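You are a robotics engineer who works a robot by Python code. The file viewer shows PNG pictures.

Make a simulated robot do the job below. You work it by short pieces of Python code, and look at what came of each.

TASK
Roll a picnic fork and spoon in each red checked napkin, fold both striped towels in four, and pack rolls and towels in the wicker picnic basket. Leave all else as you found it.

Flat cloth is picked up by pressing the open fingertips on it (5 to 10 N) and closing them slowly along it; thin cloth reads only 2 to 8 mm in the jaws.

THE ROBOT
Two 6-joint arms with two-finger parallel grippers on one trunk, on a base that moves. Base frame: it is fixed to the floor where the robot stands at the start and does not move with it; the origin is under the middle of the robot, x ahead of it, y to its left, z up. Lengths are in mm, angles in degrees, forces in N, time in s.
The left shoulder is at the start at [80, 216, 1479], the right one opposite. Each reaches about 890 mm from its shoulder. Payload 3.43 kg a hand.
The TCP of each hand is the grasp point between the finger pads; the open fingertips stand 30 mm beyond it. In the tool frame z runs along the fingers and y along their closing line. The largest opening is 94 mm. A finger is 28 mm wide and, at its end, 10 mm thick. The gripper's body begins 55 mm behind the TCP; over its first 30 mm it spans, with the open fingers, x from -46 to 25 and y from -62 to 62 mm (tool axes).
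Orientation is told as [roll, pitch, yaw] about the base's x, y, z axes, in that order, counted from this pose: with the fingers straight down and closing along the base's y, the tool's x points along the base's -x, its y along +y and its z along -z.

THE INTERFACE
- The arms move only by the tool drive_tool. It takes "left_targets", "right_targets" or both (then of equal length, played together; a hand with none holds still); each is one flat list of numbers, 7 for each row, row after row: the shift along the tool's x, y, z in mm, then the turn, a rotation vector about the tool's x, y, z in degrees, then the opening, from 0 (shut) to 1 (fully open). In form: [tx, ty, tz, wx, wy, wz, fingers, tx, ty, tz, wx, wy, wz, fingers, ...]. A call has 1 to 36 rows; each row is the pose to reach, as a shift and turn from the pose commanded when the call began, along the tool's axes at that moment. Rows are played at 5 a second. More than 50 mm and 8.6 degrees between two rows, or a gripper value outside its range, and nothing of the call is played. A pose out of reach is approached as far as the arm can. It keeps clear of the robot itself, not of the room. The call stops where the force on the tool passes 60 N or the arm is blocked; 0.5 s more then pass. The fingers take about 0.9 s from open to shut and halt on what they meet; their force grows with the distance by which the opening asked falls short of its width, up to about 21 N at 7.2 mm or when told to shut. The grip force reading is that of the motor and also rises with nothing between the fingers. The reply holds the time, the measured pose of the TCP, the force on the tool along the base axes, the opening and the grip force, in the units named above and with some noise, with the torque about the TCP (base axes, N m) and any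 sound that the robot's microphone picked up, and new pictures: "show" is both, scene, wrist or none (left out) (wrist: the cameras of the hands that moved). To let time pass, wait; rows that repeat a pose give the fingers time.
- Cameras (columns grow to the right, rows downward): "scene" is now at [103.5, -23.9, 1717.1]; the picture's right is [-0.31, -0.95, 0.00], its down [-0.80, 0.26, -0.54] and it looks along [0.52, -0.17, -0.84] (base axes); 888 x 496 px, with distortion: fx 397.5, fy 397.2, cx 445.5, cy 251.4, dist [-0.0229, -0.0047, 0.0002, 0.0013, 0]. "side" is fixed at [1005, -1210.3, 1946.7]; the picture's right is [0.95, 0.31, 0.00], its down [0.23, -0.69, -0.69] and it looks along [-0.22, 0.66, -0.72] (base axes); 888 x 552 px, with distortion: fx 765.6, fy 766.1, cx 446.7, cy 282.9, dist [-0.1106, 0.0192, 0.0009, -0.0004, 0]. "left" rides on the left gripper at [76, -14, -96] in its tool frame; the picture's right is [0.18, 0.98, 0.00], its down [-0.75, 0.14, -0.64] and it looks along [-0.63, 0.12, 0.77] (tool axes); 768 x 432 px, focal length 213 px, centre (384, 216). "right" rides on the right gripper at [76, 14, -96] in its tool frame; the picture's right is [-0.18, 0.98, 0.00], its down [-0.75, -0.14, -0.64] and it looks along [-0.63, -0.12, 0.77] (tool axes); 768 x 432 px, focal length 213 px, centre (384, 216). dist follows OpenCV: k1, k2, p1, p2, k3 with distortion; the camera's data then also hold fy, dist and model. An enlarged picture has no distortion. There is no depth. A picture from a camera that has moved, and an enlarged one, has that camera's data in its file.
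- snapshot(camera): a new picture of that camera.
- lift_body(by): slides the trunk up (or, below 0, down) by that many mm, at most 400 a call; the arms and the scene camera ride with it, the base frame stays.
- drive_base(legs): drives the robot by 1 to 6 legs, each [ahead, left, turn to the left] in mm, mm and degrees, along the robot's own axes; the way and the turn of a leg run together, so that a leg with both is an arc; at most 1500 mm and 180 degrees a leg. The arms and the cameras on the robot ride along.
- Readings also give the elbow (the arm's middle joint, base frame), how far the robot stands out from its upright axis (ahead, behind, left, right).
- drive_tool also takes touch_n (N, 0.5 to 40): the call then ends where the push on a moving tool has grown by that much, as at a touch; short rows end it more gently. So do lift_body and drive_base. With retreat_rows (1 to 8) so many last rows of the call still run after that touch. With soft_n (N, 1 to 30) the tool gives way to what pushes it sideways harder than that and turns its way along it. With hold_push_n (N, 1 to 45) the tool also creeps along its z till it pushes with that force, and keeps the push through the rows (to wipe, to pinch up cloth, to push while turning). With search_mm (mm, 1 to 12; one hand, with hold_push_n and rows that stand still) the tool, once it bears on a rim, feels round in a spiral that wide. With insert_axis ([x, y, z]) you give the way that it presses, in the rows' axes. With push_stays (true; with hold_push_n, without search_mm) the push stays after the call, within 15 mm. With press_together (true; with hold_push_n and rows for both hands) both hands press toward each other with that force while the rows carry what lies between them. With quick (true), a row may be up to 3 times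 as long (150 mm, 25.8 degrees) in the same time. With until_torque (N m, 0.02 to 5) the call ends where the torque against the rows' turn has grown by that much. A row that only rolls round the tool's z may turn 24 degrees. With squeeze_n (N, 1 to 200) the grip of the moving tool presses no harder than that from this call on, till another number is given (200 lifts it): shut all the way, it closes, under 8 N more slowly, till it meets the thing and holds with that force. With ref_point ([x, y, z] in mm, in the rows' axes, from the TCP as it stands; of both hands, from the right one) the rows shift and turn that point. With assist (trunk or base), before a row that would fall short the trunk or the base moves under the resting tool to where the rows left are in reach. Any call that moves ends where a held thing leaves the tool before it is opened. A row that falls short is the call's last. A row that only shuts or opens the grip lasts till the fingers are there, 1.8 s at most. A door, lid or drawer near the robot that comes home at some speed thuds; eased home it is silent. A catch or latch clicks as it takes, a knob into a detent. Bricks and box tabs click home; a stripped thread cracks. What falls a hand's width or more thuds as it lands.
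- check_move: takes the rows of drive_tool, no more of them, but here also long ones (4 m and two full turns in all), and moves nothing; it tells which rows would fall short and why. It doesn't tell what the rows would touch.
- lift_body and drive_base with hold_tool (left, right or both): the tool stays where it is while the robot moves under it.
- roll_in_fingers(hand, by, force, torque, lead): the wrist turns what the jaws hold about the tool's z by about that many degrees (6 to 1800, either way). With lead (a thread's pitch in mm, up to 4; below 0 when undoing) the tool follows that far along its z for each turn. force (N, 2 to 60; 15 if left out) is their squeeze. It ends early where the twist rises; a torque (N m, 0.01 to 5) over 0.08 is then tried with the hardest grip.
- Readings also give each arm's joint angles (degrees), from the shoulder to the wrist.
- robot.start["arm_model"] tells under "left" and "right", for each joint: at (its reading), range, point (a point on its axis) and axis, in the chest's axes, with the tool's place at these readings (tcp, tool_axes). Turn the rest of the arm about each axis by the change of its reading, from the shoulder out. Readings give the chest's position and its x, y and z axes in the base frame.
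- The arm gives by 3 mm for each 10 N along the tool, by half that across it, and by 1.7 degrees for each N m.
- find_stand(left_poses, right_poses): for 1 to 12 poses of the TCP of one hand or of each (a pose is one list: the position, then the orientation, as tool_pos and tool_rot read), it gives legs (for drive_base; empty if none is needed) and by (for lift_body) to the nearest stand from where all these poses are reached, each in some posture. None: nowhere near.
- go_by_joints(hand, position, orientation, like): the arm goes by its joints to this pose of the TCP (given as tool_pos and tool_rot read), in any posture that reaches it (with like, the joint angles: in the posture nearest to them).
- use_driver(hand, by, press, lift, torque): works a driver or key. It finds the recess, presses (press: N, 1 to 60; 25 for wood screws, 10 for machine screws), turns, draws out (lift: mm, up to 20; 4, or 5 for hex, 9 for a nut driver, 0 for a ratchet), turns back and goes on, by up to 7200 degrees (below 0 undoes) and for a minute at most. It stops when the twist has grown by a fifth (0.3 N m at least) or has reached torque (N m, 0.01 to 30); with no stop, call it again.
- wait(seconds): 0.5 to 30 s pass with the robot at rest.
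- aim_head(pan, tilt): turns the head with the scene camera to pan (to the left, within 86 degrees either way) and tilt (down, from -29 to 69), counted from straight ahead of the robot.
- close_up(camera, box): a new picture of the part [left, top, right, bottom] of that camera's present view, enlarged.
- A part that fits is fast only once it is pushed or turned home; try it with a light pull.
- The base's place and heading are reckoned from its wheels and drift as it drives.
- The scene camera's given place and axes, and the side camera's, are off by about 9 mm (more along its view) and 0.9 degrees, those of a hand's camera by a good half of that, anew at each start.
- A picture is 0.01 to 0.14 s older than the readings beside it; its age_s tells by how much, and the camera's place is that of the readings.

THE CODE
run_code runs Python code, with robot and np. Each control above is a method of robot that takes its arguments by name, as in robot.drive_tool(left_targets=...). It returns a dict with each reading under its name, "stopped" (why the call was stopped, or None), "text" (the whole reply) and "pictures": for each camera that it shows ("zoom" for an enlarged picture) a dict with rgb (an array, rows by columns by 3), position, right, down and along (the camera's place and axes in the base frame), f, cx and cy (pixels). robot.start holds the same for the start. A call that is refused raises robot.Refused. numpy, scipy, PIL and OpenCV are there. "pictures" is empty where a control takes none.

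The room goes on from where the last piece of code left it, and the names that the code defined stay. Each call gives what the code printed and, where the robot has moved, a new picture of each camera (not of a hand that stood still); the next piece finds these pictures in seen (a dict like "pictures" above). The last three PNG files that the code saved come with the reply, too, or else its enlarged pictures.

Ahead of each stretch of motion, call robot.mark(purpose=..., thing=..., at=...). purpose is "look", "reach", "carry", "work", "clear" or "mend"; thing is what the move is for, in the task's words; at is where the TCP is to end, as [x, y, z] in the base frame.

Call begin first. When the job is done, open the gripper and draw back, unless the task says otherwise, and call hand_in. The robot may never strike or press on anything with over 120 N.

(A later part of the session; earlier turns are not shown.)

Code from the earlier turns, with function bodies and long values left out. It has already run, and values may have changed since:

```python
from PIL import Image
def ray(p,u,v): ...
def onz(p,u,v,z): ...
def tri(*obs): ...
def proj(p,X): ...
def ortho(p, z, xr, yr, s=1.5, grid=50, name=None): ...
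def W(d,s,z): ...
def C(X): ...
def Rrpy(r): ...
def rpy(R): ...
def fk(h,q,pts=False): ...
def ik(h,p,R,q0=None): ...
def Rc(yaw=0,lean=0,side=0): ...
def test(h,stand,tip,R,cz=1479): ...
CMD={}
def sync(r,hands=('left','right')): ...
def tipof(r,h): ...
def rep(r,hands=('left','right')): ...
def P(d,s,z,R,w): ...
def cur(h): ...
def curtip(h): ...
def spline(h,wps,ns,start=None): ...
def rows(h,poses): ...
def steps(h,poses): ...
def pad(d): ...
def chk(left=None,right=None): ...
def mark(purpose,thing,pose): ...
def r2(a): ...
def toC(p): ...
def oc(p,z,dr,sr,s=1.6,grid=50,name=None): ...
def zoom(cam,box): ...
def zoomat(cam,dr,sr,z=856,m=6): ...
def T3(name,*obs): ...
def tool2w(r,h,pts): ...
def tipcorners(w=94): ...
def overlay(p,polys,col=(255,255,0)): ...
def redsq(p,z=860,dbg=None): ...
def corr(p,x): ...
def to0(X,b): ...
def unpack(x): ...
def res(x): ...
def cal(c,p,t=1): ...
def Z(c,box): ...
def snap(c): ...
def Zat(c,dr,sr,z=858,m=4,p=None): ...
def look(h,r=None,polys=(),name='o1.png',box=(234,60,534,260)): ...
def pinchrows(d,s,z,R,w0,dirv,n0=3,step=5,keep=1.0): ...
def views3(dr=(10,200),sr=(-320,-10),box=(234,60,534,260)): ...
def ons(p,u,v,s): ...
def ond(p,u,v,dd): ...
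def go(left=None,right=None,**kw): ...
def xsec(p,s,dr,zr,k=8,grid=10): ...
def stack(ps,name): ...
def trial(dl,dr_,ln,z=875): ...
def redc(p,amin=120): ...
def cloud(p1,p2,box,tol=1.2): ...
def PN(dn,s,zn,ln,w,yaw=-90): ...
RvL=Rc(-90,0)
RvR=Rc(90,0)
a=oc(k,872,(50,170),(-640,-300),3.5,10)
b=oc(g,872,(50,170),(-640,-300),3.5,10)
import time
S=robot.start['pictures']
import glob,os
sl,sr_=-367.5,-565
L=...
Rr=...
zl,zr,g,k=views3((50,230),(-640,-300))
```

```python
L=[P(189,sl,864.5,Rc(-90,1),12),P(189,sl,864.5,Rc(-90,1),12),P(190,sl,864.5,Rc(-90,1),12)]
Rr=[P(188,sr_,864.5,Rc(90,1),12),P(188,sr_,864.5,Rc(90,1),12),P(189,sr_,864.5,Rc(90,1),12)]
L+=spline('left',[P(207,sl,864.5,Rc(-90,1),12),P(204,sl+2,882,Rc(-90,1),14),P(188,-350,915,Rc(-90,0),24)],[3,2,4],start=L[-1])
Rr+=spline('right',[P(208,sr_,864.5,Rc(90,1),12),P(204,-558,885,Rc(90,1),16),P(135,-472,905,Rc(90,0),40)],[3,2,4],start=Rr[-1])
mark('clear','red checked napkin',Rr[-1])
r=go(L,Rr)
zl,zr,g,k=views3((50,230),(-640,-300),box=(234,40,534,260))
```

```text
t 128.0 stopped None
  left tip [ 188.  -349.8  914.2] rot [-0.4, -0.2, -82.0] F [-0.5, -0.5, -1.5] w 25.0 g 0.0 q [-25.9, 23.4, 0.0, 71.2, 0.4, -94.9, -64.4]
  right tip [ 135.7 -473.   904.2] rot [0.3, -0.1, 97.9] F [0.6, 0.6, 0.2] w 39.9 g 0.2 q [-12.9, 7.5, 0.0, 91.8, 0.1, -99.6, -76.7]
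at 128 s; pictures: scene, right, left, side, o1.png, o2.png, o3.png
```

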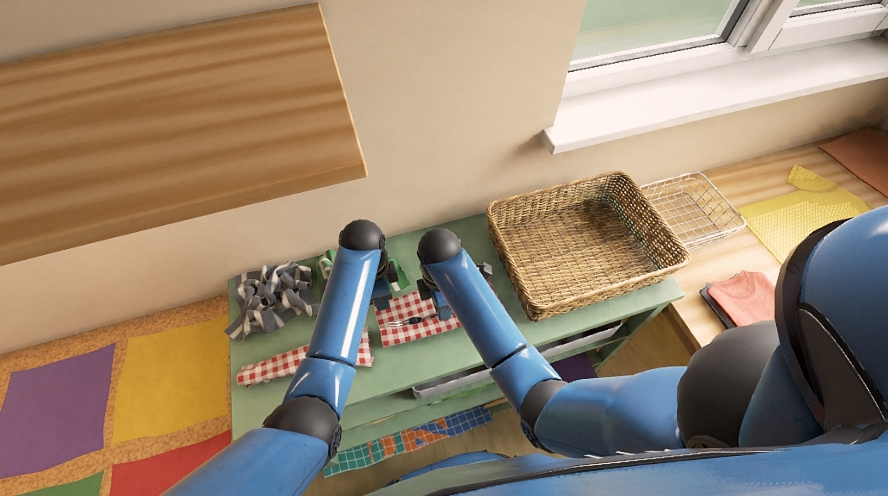

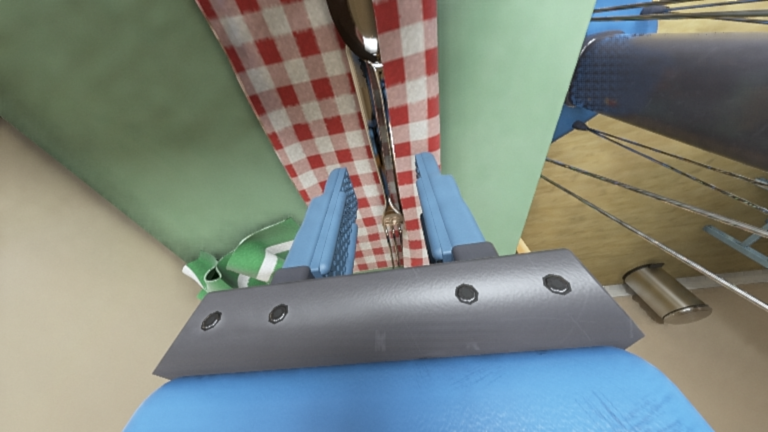

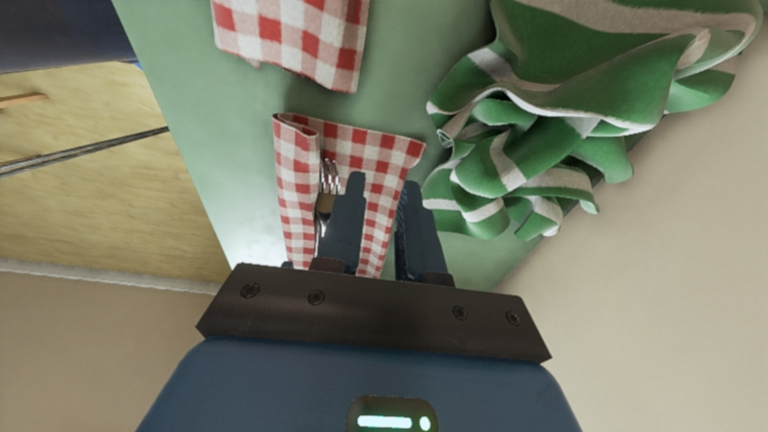

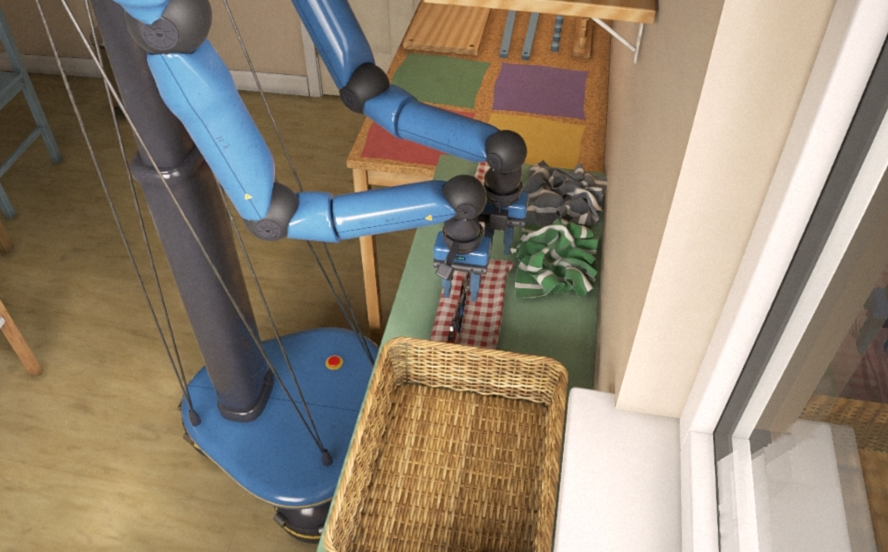

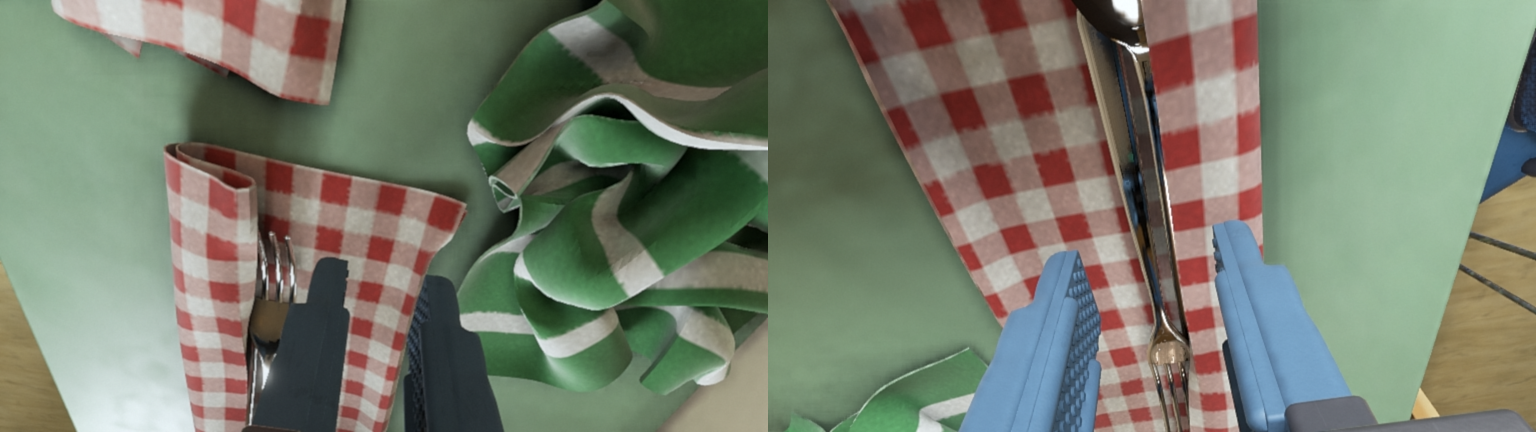

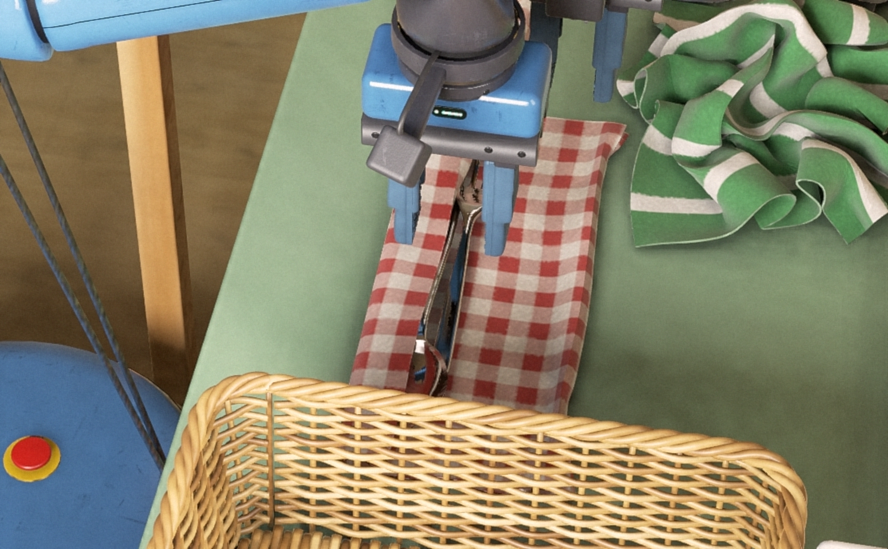

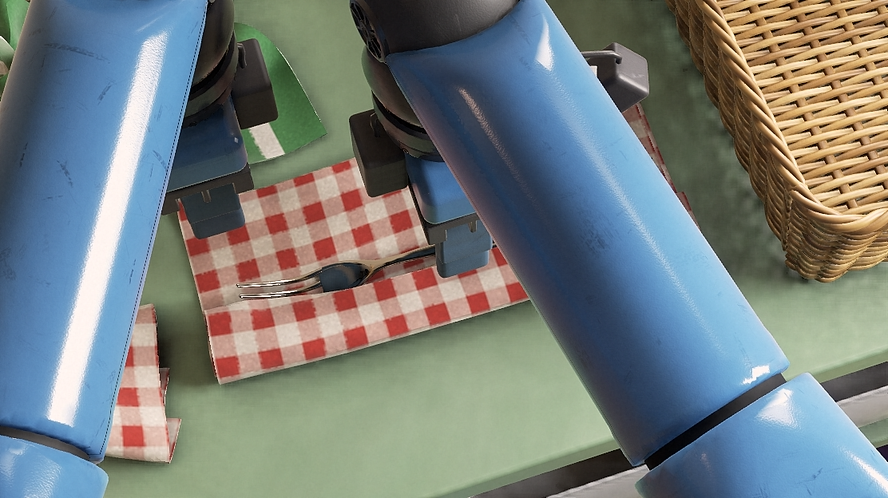

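```python
pr=snap('right');pl=snap('left')
zr2=Z('right',(284,0,484,280))
a=oc(zr2,868,(70,170),(-570,-330),5,10)
g2=Zat('side',(80,170),(-600,-340),z=[860,880]);b=oc(g2,868,(70,170),(-570,-330),5,10)
Image.fromarray(np.vstack([a,b])).save('o1.png')
Image.fromarray(Z('right',(324,10,444,230))['rgb']).save('o2.png')
Image.fromarray(np.vstack([oc(k,862,(50,250),(-640,-290),3,10),oc(g,862,(50,250),(-640,-290),3,10)])).save('o3.png')
```

```text
at 128 s; pictures: o1.png, o2.png, o3.png
```

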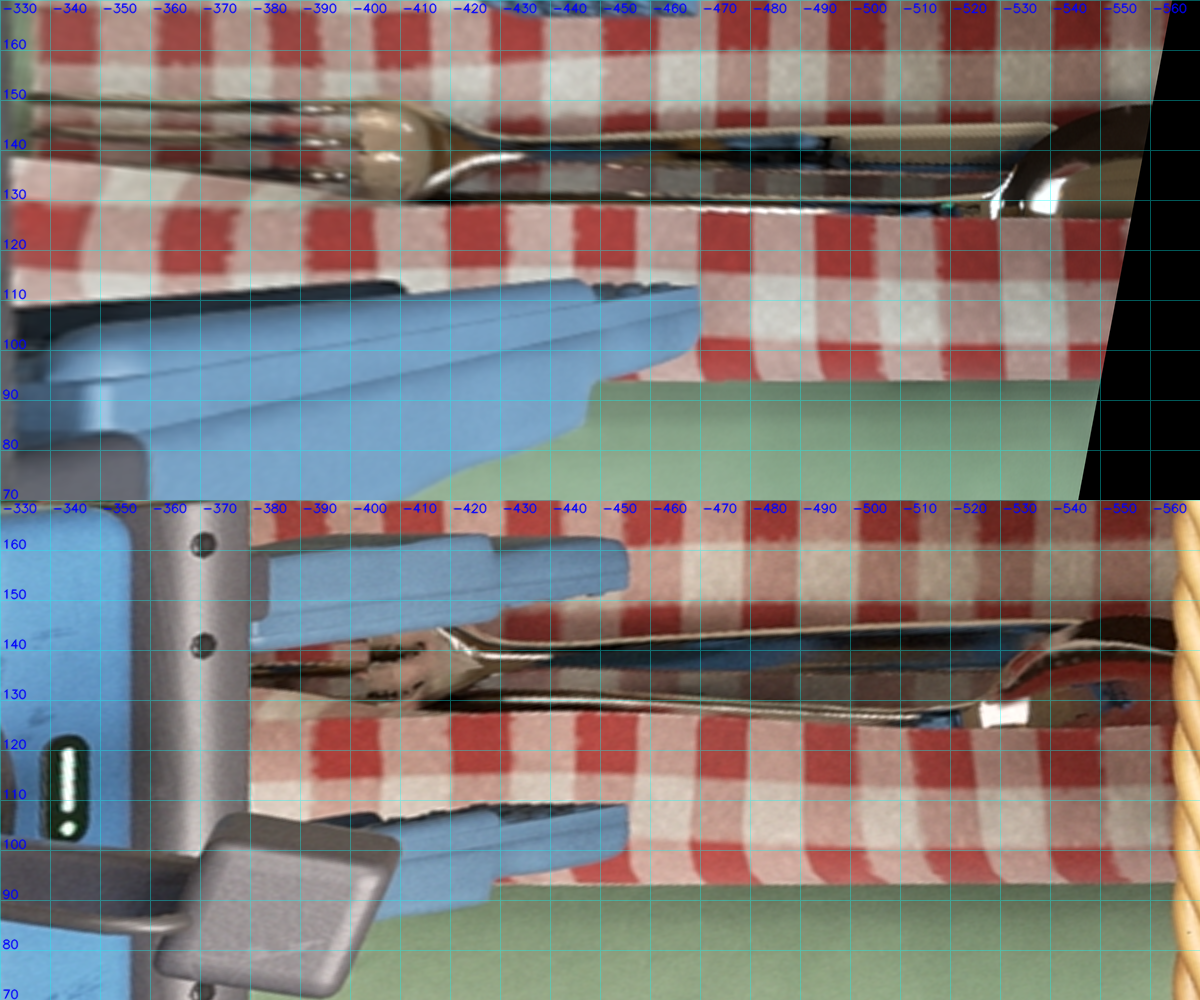

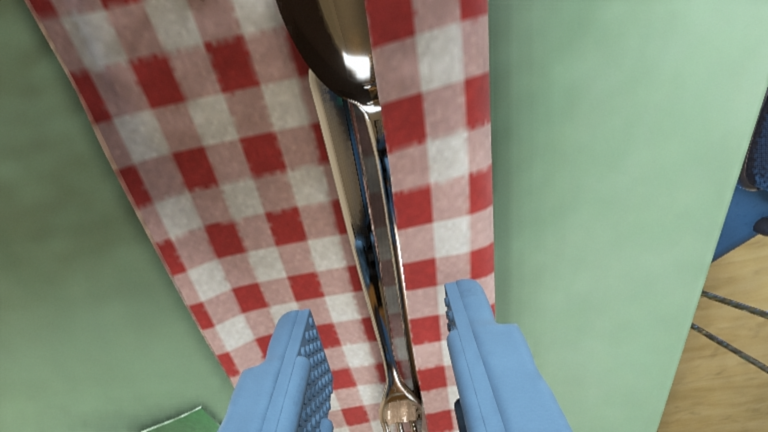

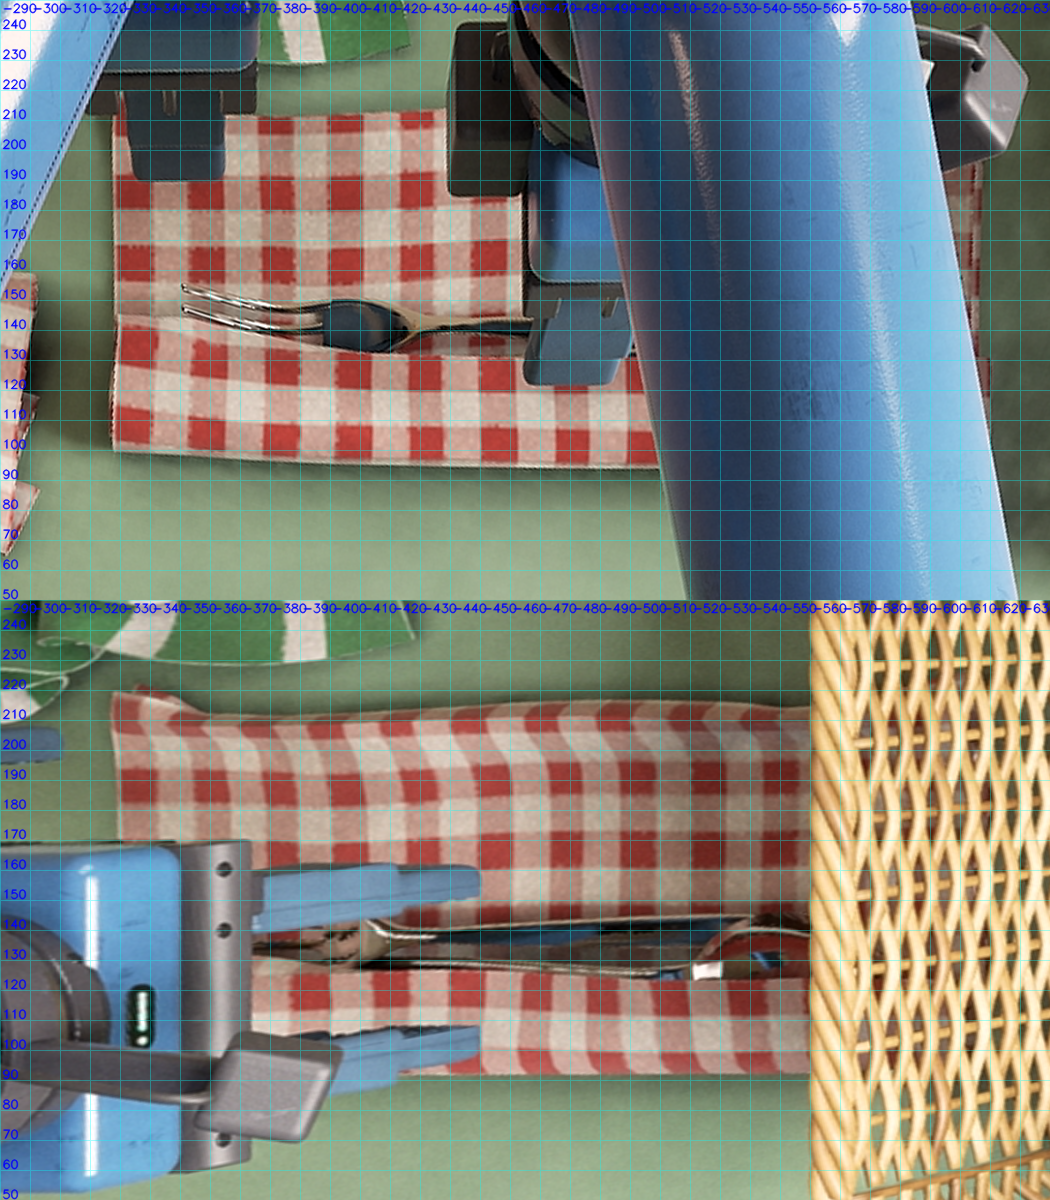

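```python
s0=-472
Rr=spline('right',[PN(122,s0,880,20,34,90),PN(120,s0,869,20,34,90)],[3,2])
Rr+=[PN(113,s0,864.5,20,34,90),PN(107,s0,862.3,20,34,90),PN(98,s0,862.0,20,34,90),PN(89,s0,862.0,20,34,90),PN(80,s0,862.0,20,34,90)]
Rr+=spline('right',[PN(80,s0,874,16,34,90),P(131,s0,884,Rc(90,0),34)],[2,3],start=Rr[-1])
mark('mend','red checked napkin',Rr[-1])
r=go(None,Rr)
zr2=Z('right',(284,0,484,280));g2=Zat('side',(60,170),(-600,-340),z=[860,880])
Image.fromarray(np.vstack([oc(zr2,866,(60,170),(-570,-330),5,10),oc(g2,866,(60,170),(-570,-330),5,10)])).save('o1.png')
Image.fromarray(g2['rgb']).save('o2.png')
```

```text
t 131.6 stopped None
  right tip [ 131.  -472.7  883.9] rot [0.4, 0.0, 97.9] F [-0.3, -0.2, -0.4] w 32.9 g 0.0 q [-13.0, 7.0, 0.0, 88.8, 0.1, -96.2, -76.5]
at 132 s; pictures: scene, right, side, o1.png, o2.png
```

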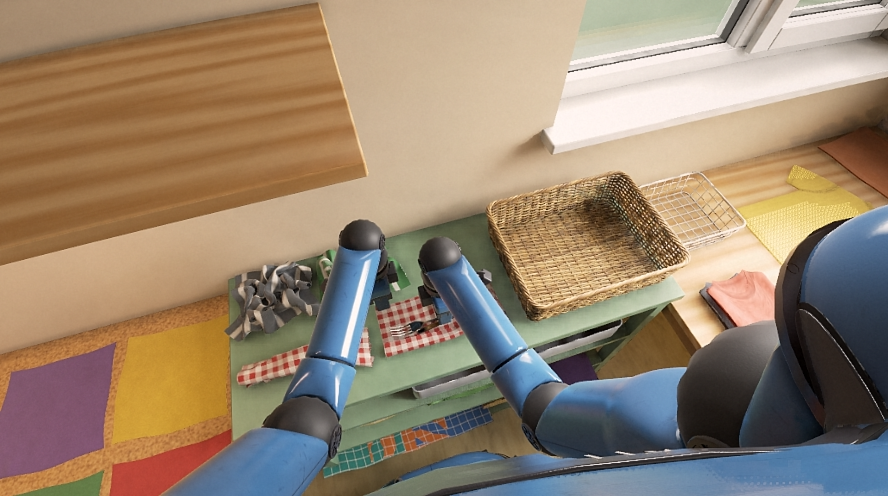

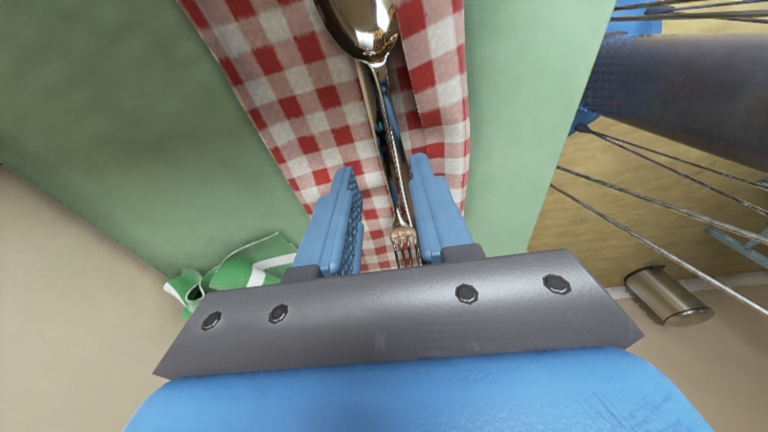

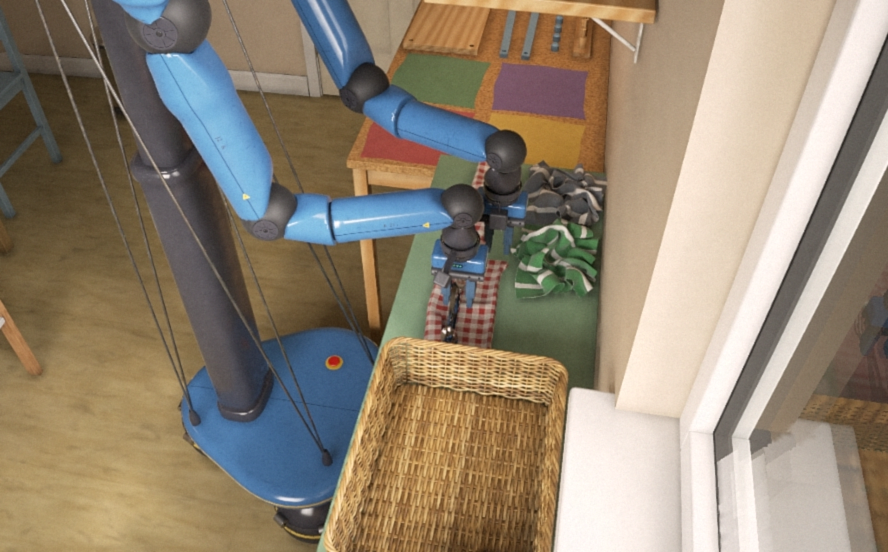

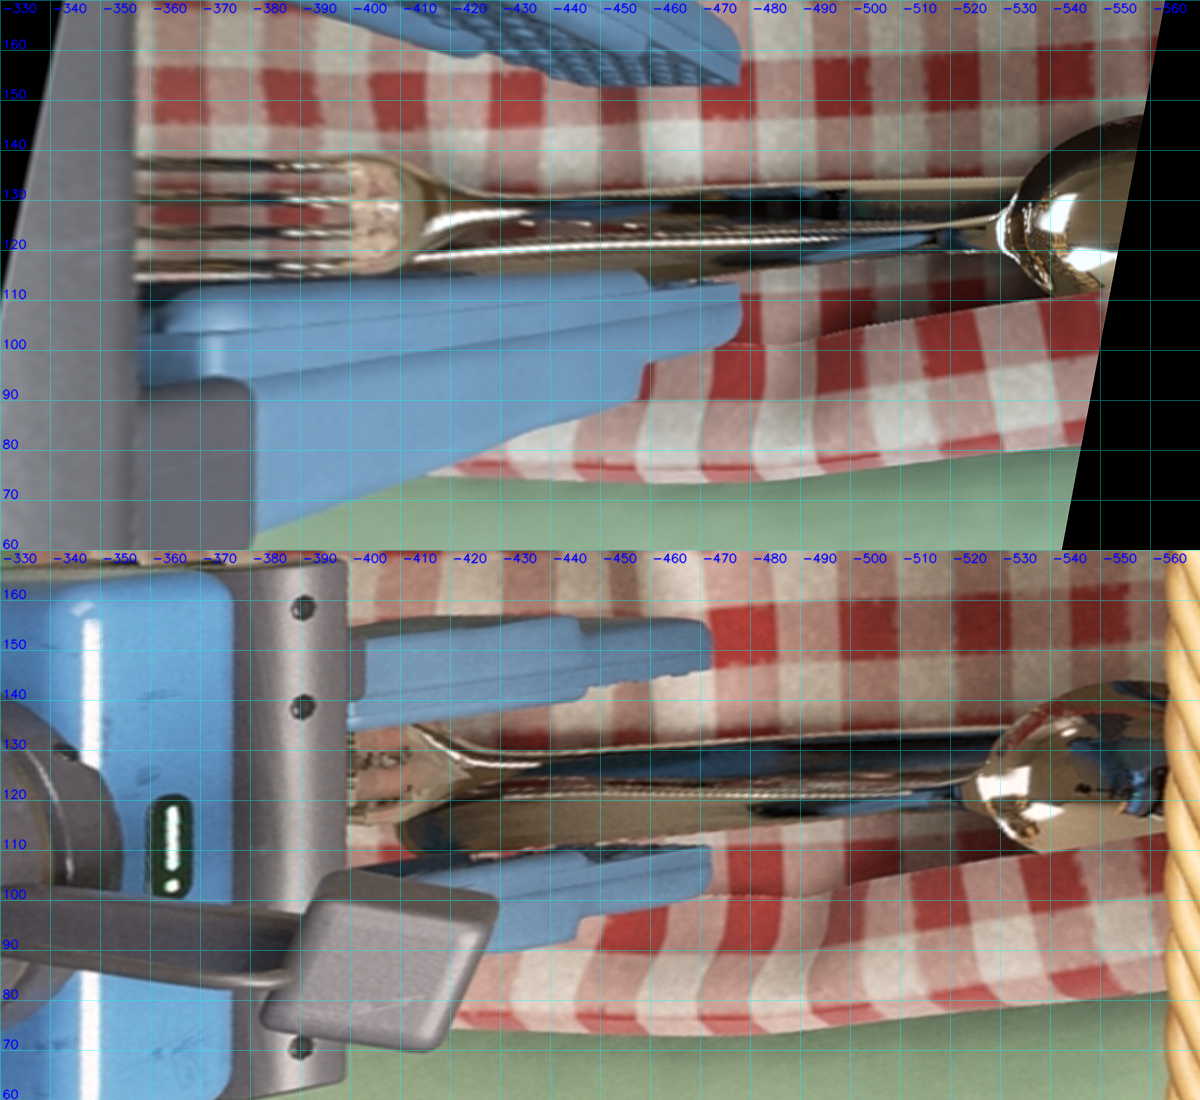

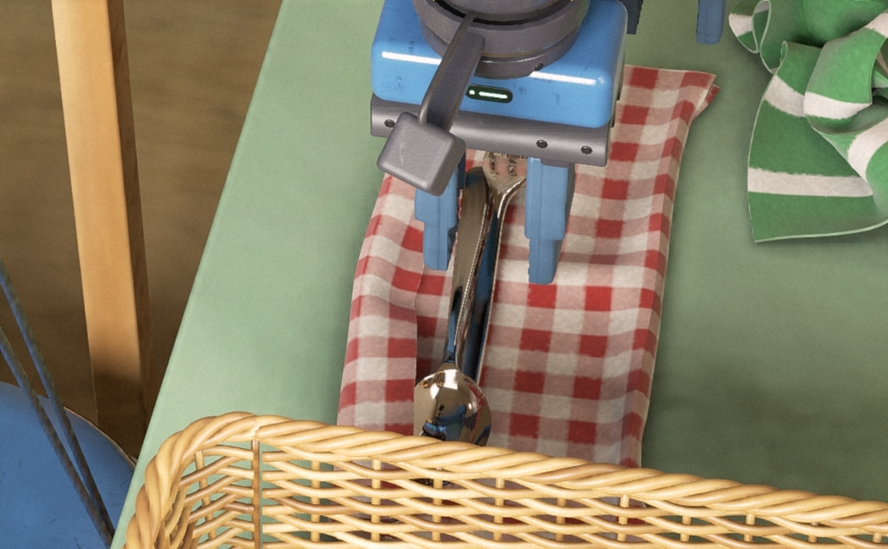

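```python
pg=P(123.5,-480,863.8,RvR,27)
mark('reach','picnic fork and spoon',pg)
r=go(None,spline('right',[P(124.5,-479,875,RvR,27),pg],[2,2]))
r=go(None,[P(123.5,-480,863.8,RvR,0)]*3,squeeze_n=6)
r=robot.wait(seconds=0.6);rep(r,['right'])
zr2=Z('right',(284,0,484,280));g2=Zat('side',(60,170),(-600,-340),z=[860,880])
Image.fromarray(zr2['rgb']).save('o1.png');Image.fromarray(g2['rgb']).save('o2.png')
```

```text
t 132.9 stopped None
  right tip [ 123.4 -480.4  863.2] rot [0.4, 0.0, 97.9] F [-0.4, -0.8, 0.6] w 26.9 g 0.0 q [-12.2, 5.6, 0.0, 86.9, 0.1, -92.8, -77.4]
t 138.4 stopped None
  right tip [ 123.8 -480.7  863.4] rot [0.4, 0.0, 97.9] F [-0.4, -1.1, 0.9] w 17.4 g 4.5 q [-12.1, 5.6, 0.0, 86.8, 0.1, -92.9, -77.5]
t 139.1 stopped None
  right tip [ 123.8 -480.7  863.4] rot [0.4, 0.0, 97.9] F [-0.3, -1.1, 0.8] w 17.4 g 4.4 q [-12.1, 5.6, 0.0, 86.8, 0.1, -92.9, -77.5]
at 140 s; pictures: scene, right, side, o1.png, o2.png
```

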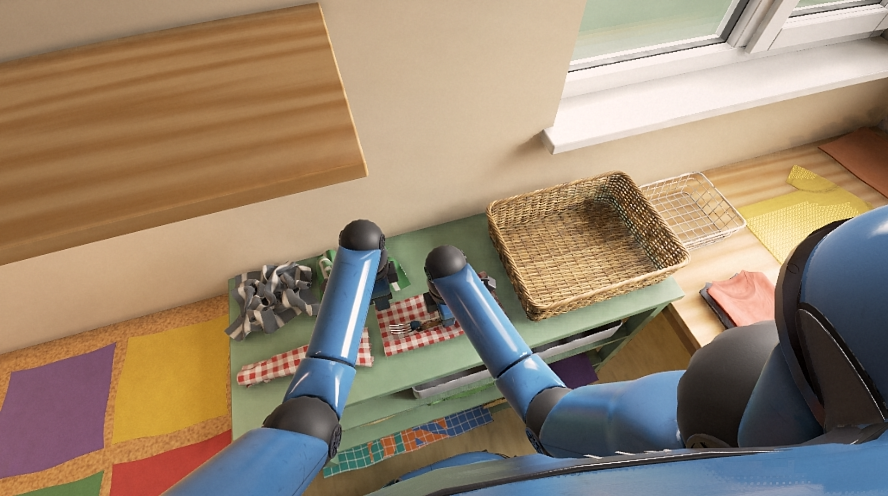

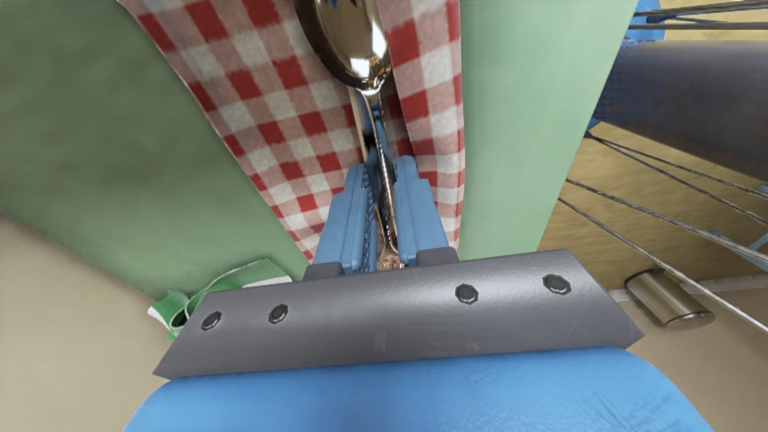

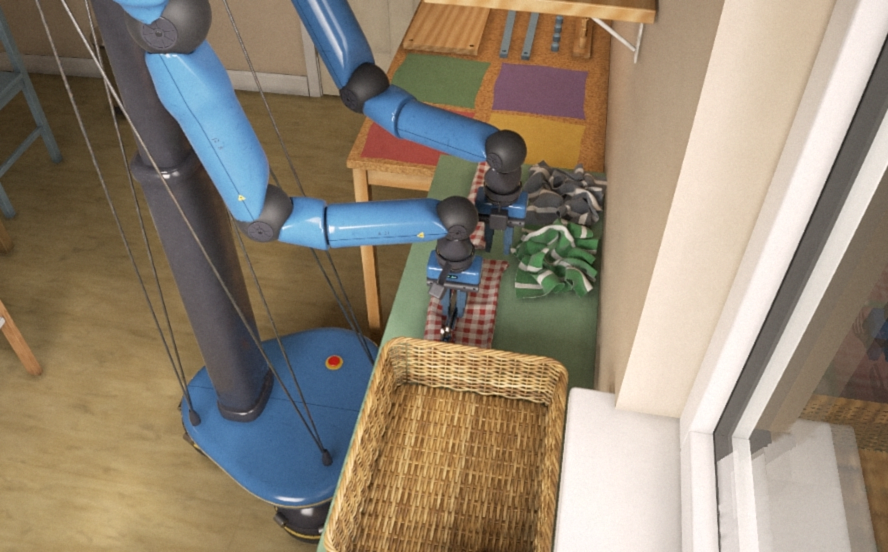

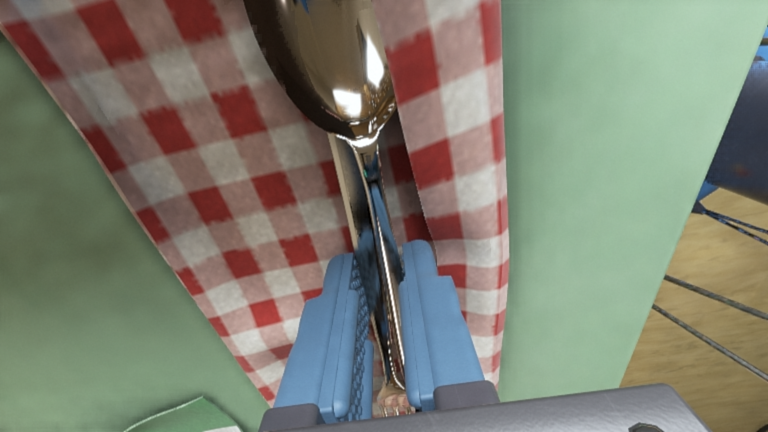

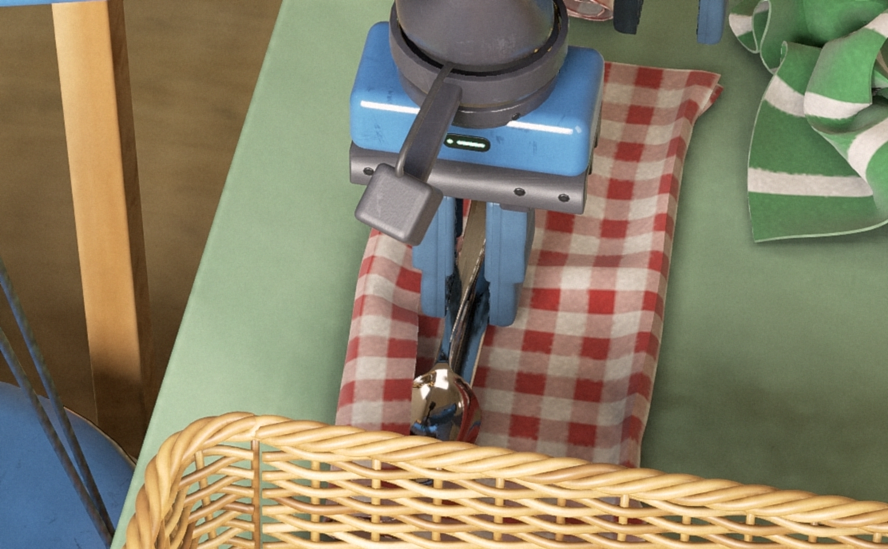

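```python
Rp=Rc(90+35,0)
mark('carry','picnic fork and spoon',P(300,-537,863,Rp,0))
r=go(None,spline('right',[P(130,-480,872,RvR,0),P(150,-484,882,RvR,0)],[2,2]))
zr2=Z('right',(284,0,484,280));g2=Zat('side',(60,200),(-600,-340),z=[860,880])
Image.fromarray(zr2['rgb']).save('o1.png');Image.fromarray(g2['rgb']).save('o2.png')
Image.fromarray(Z('left',(234,100,434,280))['rgb']).save('o3.png')
```

```text
t 141.2 stopped None
  right tip [ 151.  -484.1  880.9] rot [0.5, 0.0, 97.8] F [-0.5, 1.2, -2.0] w 17.6 g 4.6 q [-10.9, 9.7, 0.0, 84.9, 0.1, -95.1, -78.7]
at 143 s; pictures: scene, right, side, o1.png, o2.png, o3.png
```

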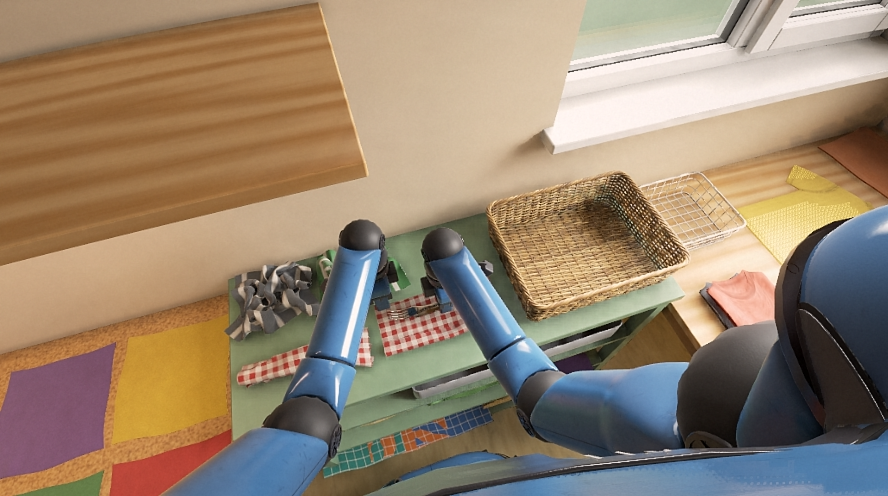

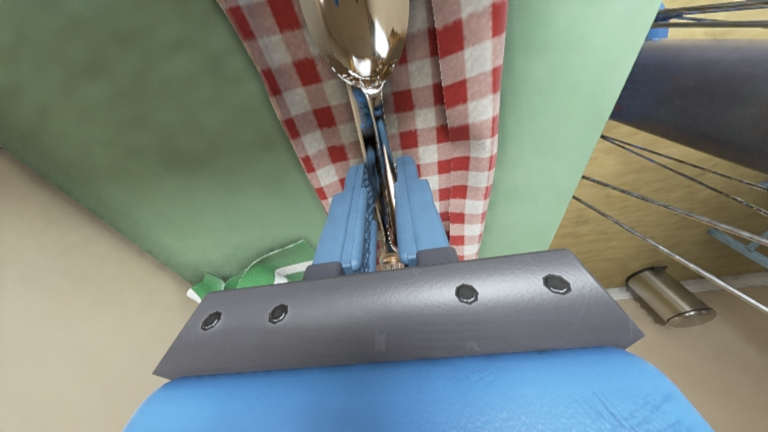

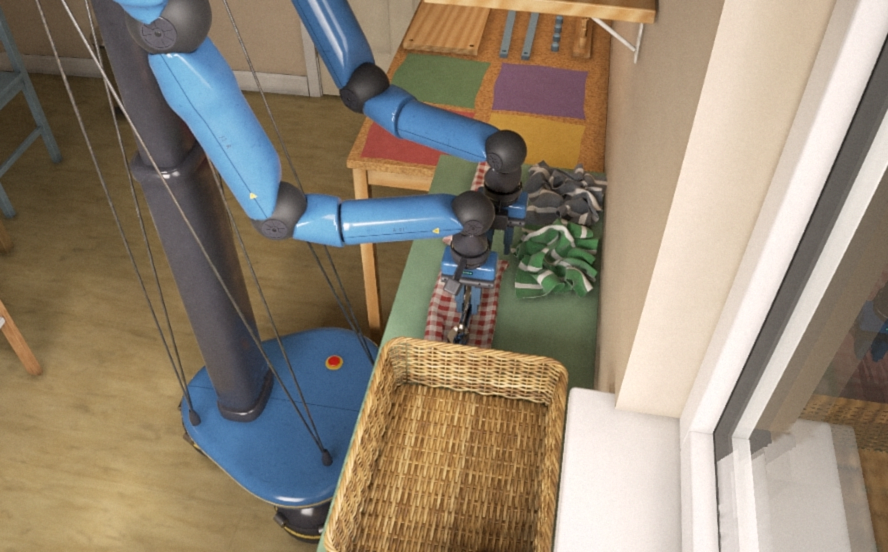

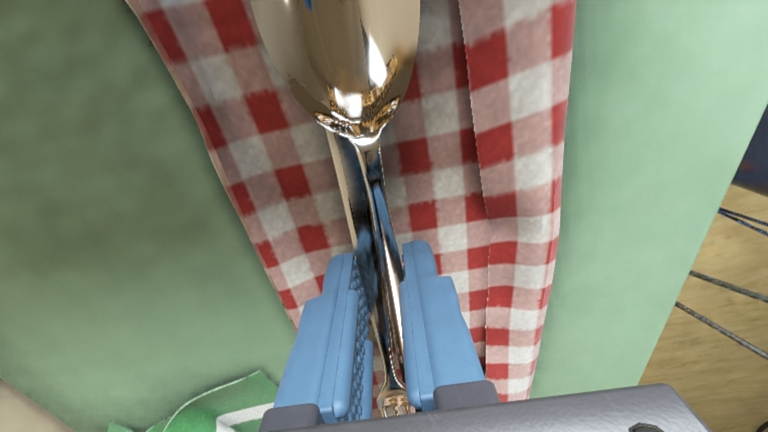

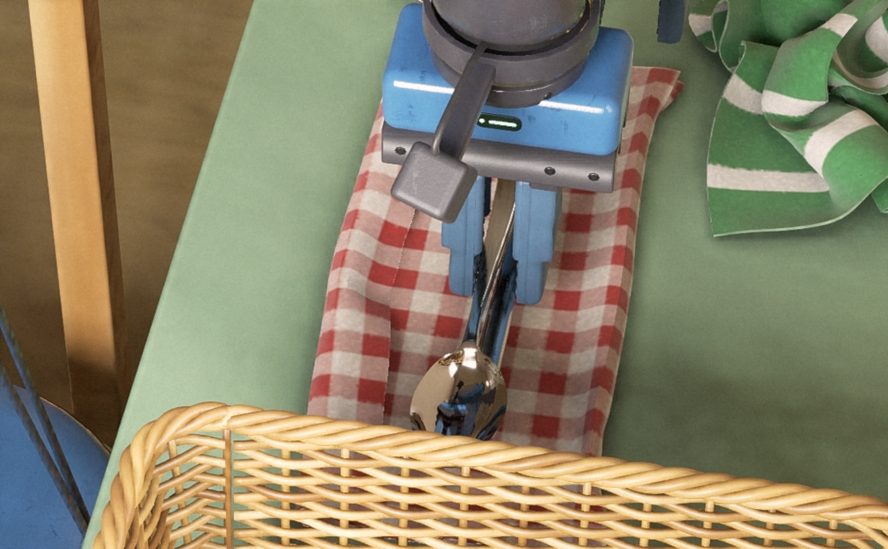

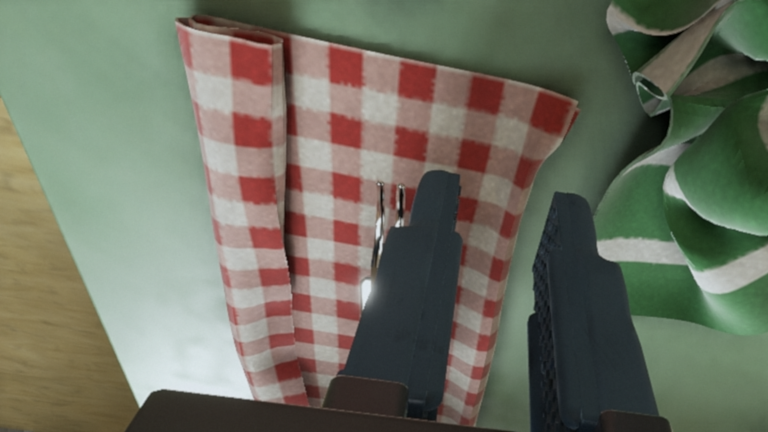

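```python
Rr=spline('right',[P(215,-520,881,Rc(110,0),0),P(292,-536,874,Rp,0),P(300,-537,862.6,Rp,0)],[3,4,2])
c=chk(None,Rr)
r=go(None,Rr)
r=go(None,[P(300,-537,862.6,Rp,27)],squeeze_n=200)
zr2=Z('right',(284,0,484,280));g2=Zat('side',(180,390),(-640,-380),z=[860,880])
Image.fromarray(zr2['rgb']).save('o1.png');Image.fromarray(g2['rgb']).save('o2.png')
k=Zat('scene',(50,230),(-640,-300));Image.fromarray(np.vstack([oc(k,862,(50,250),(-640,-290),3,10),oc(Zat('side',(50,230),(-640,-300)),862,(50,250),(-640,-290),3,10)])).save('o3.png')
```

```text
{'right': (9, (np.float64(26.9), np.float64(6.7)))} every row is in reach
t 146.8 stopped None
  right tip [ 301.1 -536.5  862.8] rot [0.4, -0.1, 132.8] F [0.5, 0.2, 1.8] w 17.4 g 4.5 q [-2.6, 42.5, 0.0, 28.4, -0.1, -71.3, -121.9]
t 147.6 stopped None
  right tip [ 300.3 -536.5  860.9] rot [0.4, -0.1, 132.7] F [1.0, -0.2, 0.0] w 27.4 g 0.0 q [-2.6, 42.2, 0.0, 28.7, -0.1, -71.3, -121.8]
at 148 s; pictures: scene, right, side, o1.png, o2.png, o3.png
```

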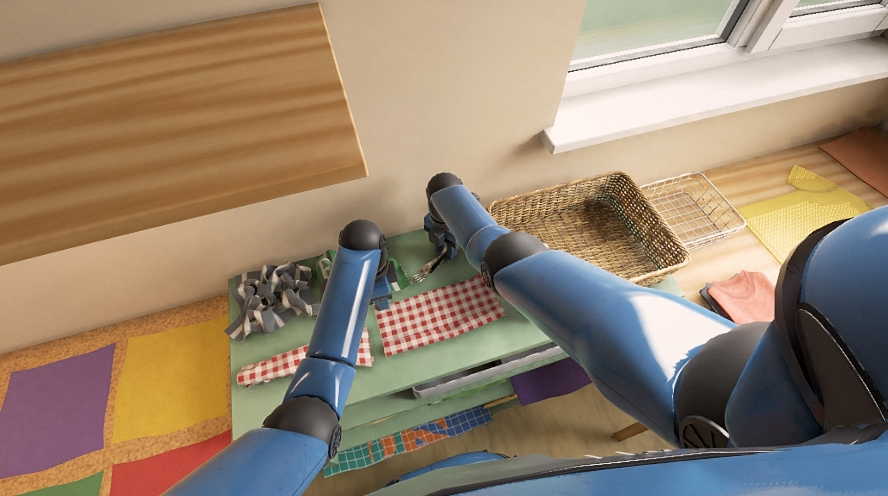

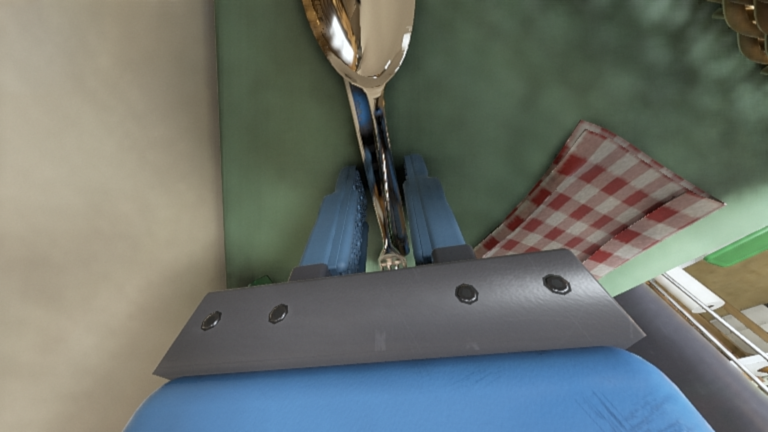

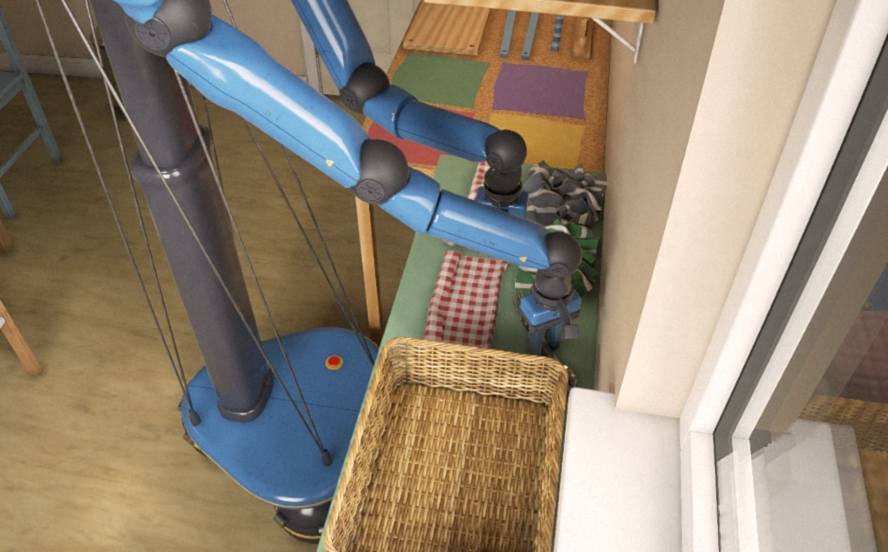

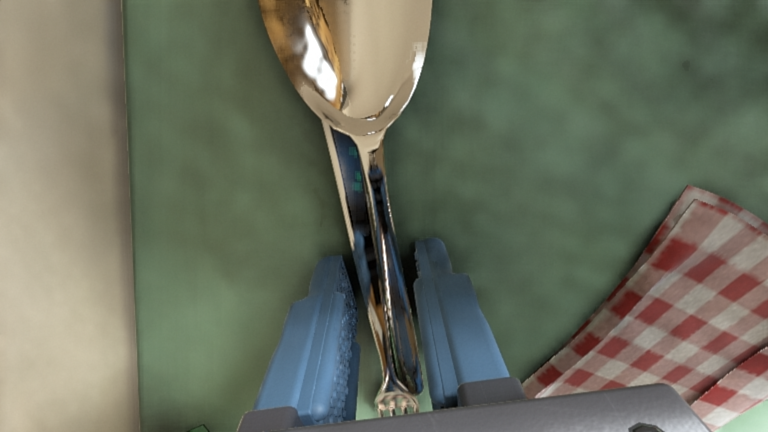

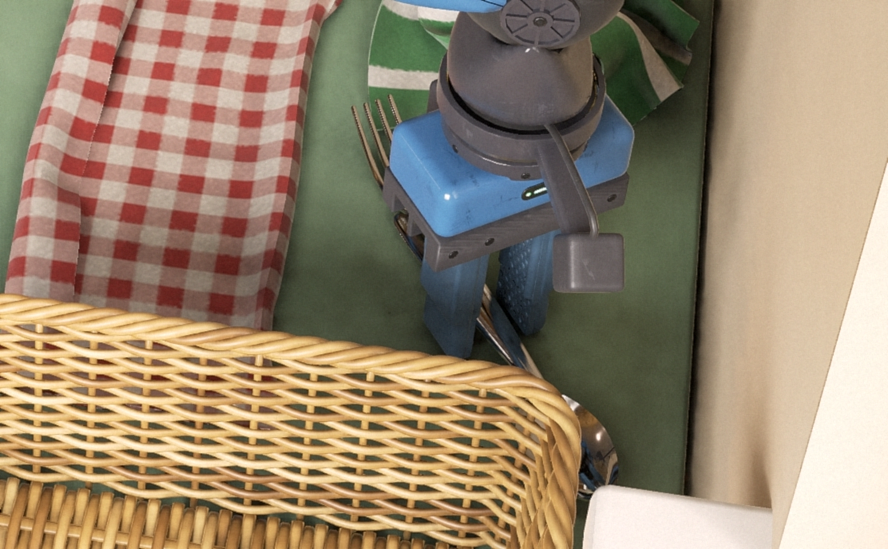

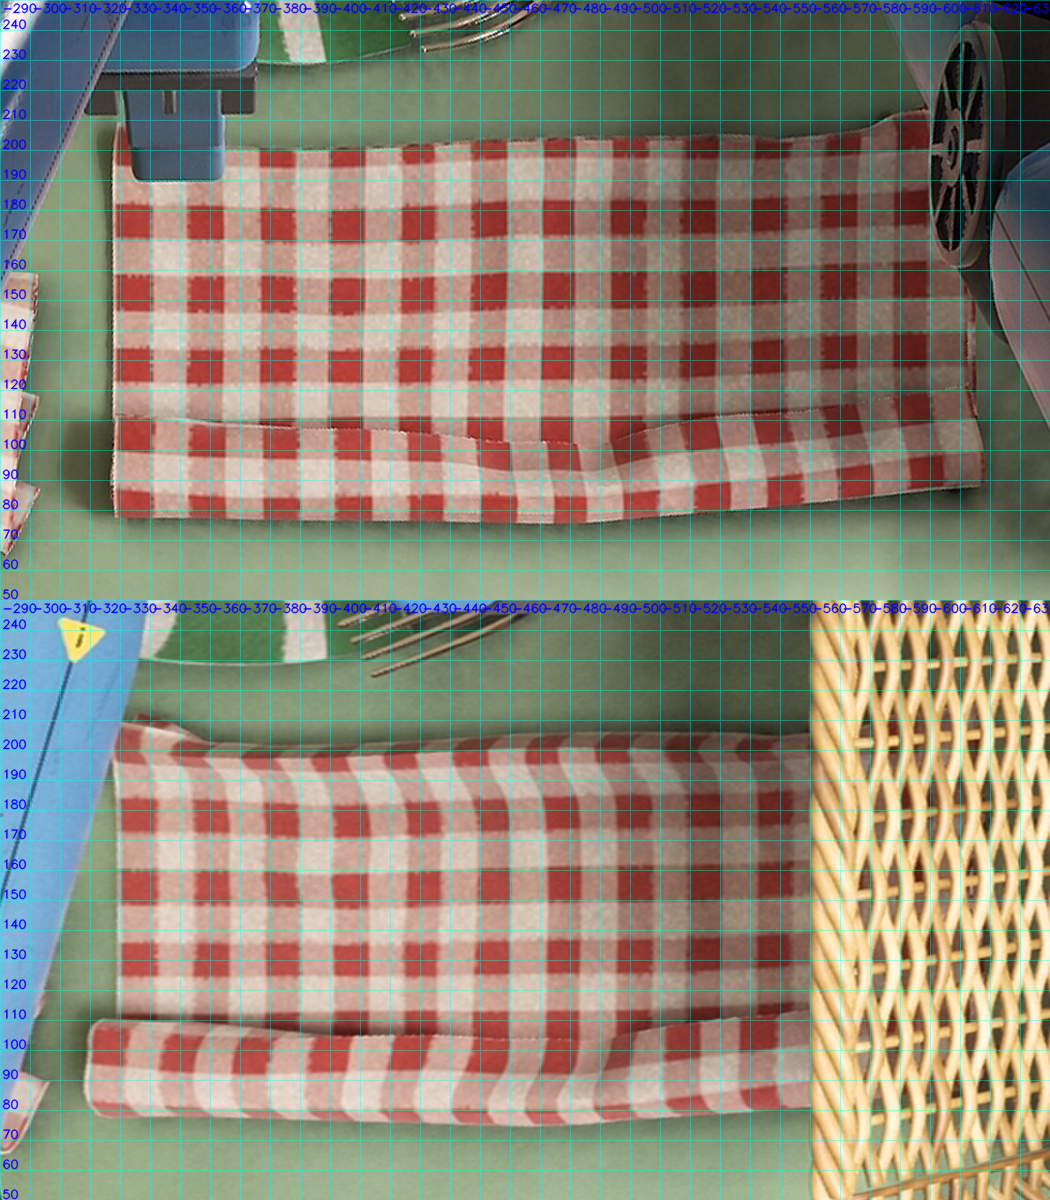

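```python
sl,sr_=-358,-566
Rr=spline('right',[P(298,-537,890,Rc(122,0),27),P(235,-556,900,Rc(102,0),24),P(184,sr_,884,RvR,24)],[2,3,3])
L=[CMD['left']]*3+spline('left',[P(181,sl,884,RvL,24)],[5])
mark('reach','red checked napkin',Rr[-1])
r=go(L,Rr)
zl=Z('left',(304,95,484,215));zr=Z('right',(304,70,484,200))
Image.fromarray(np.hstack([zl['rgb'],zr['rgb']])).save('o1.png')
a=oc(zl,862,(150,240),(-410,-300),5,10);b=oc(zr,862,(150,240),(-630,-520),5,10)
Image.fromarray(np.hstack([a,b])).save('o2.png')
g=Zat('side',(160,230),(-560,-380),z=[860,870]);Image.fromarray(g['rgb']).save('o3.png')
```

```text
t 149.8 stopped None
  left tip [ 181.1 -357.4  883.6] rot [-0.4, -0.2, -82.0] F [0.0, 0.3, -0.7] w 25.0 g 0.2 q [-27.1, 23.4, 0.0, 65.7, 0.4, -89.3, -63.2]
  right tip [ 184.2 -566.2  883.1] rot [0.1, 0.3, 97.9] F [0.4, 0.2, -2.1] w 24.4 g 0.0 q [0.3, 13.6, 0.0, 80.0, -0.3, -93.6, -90.0]
at 150 s; pictures: scene, right, left, side, o1.png, o2.png, o3.png
```

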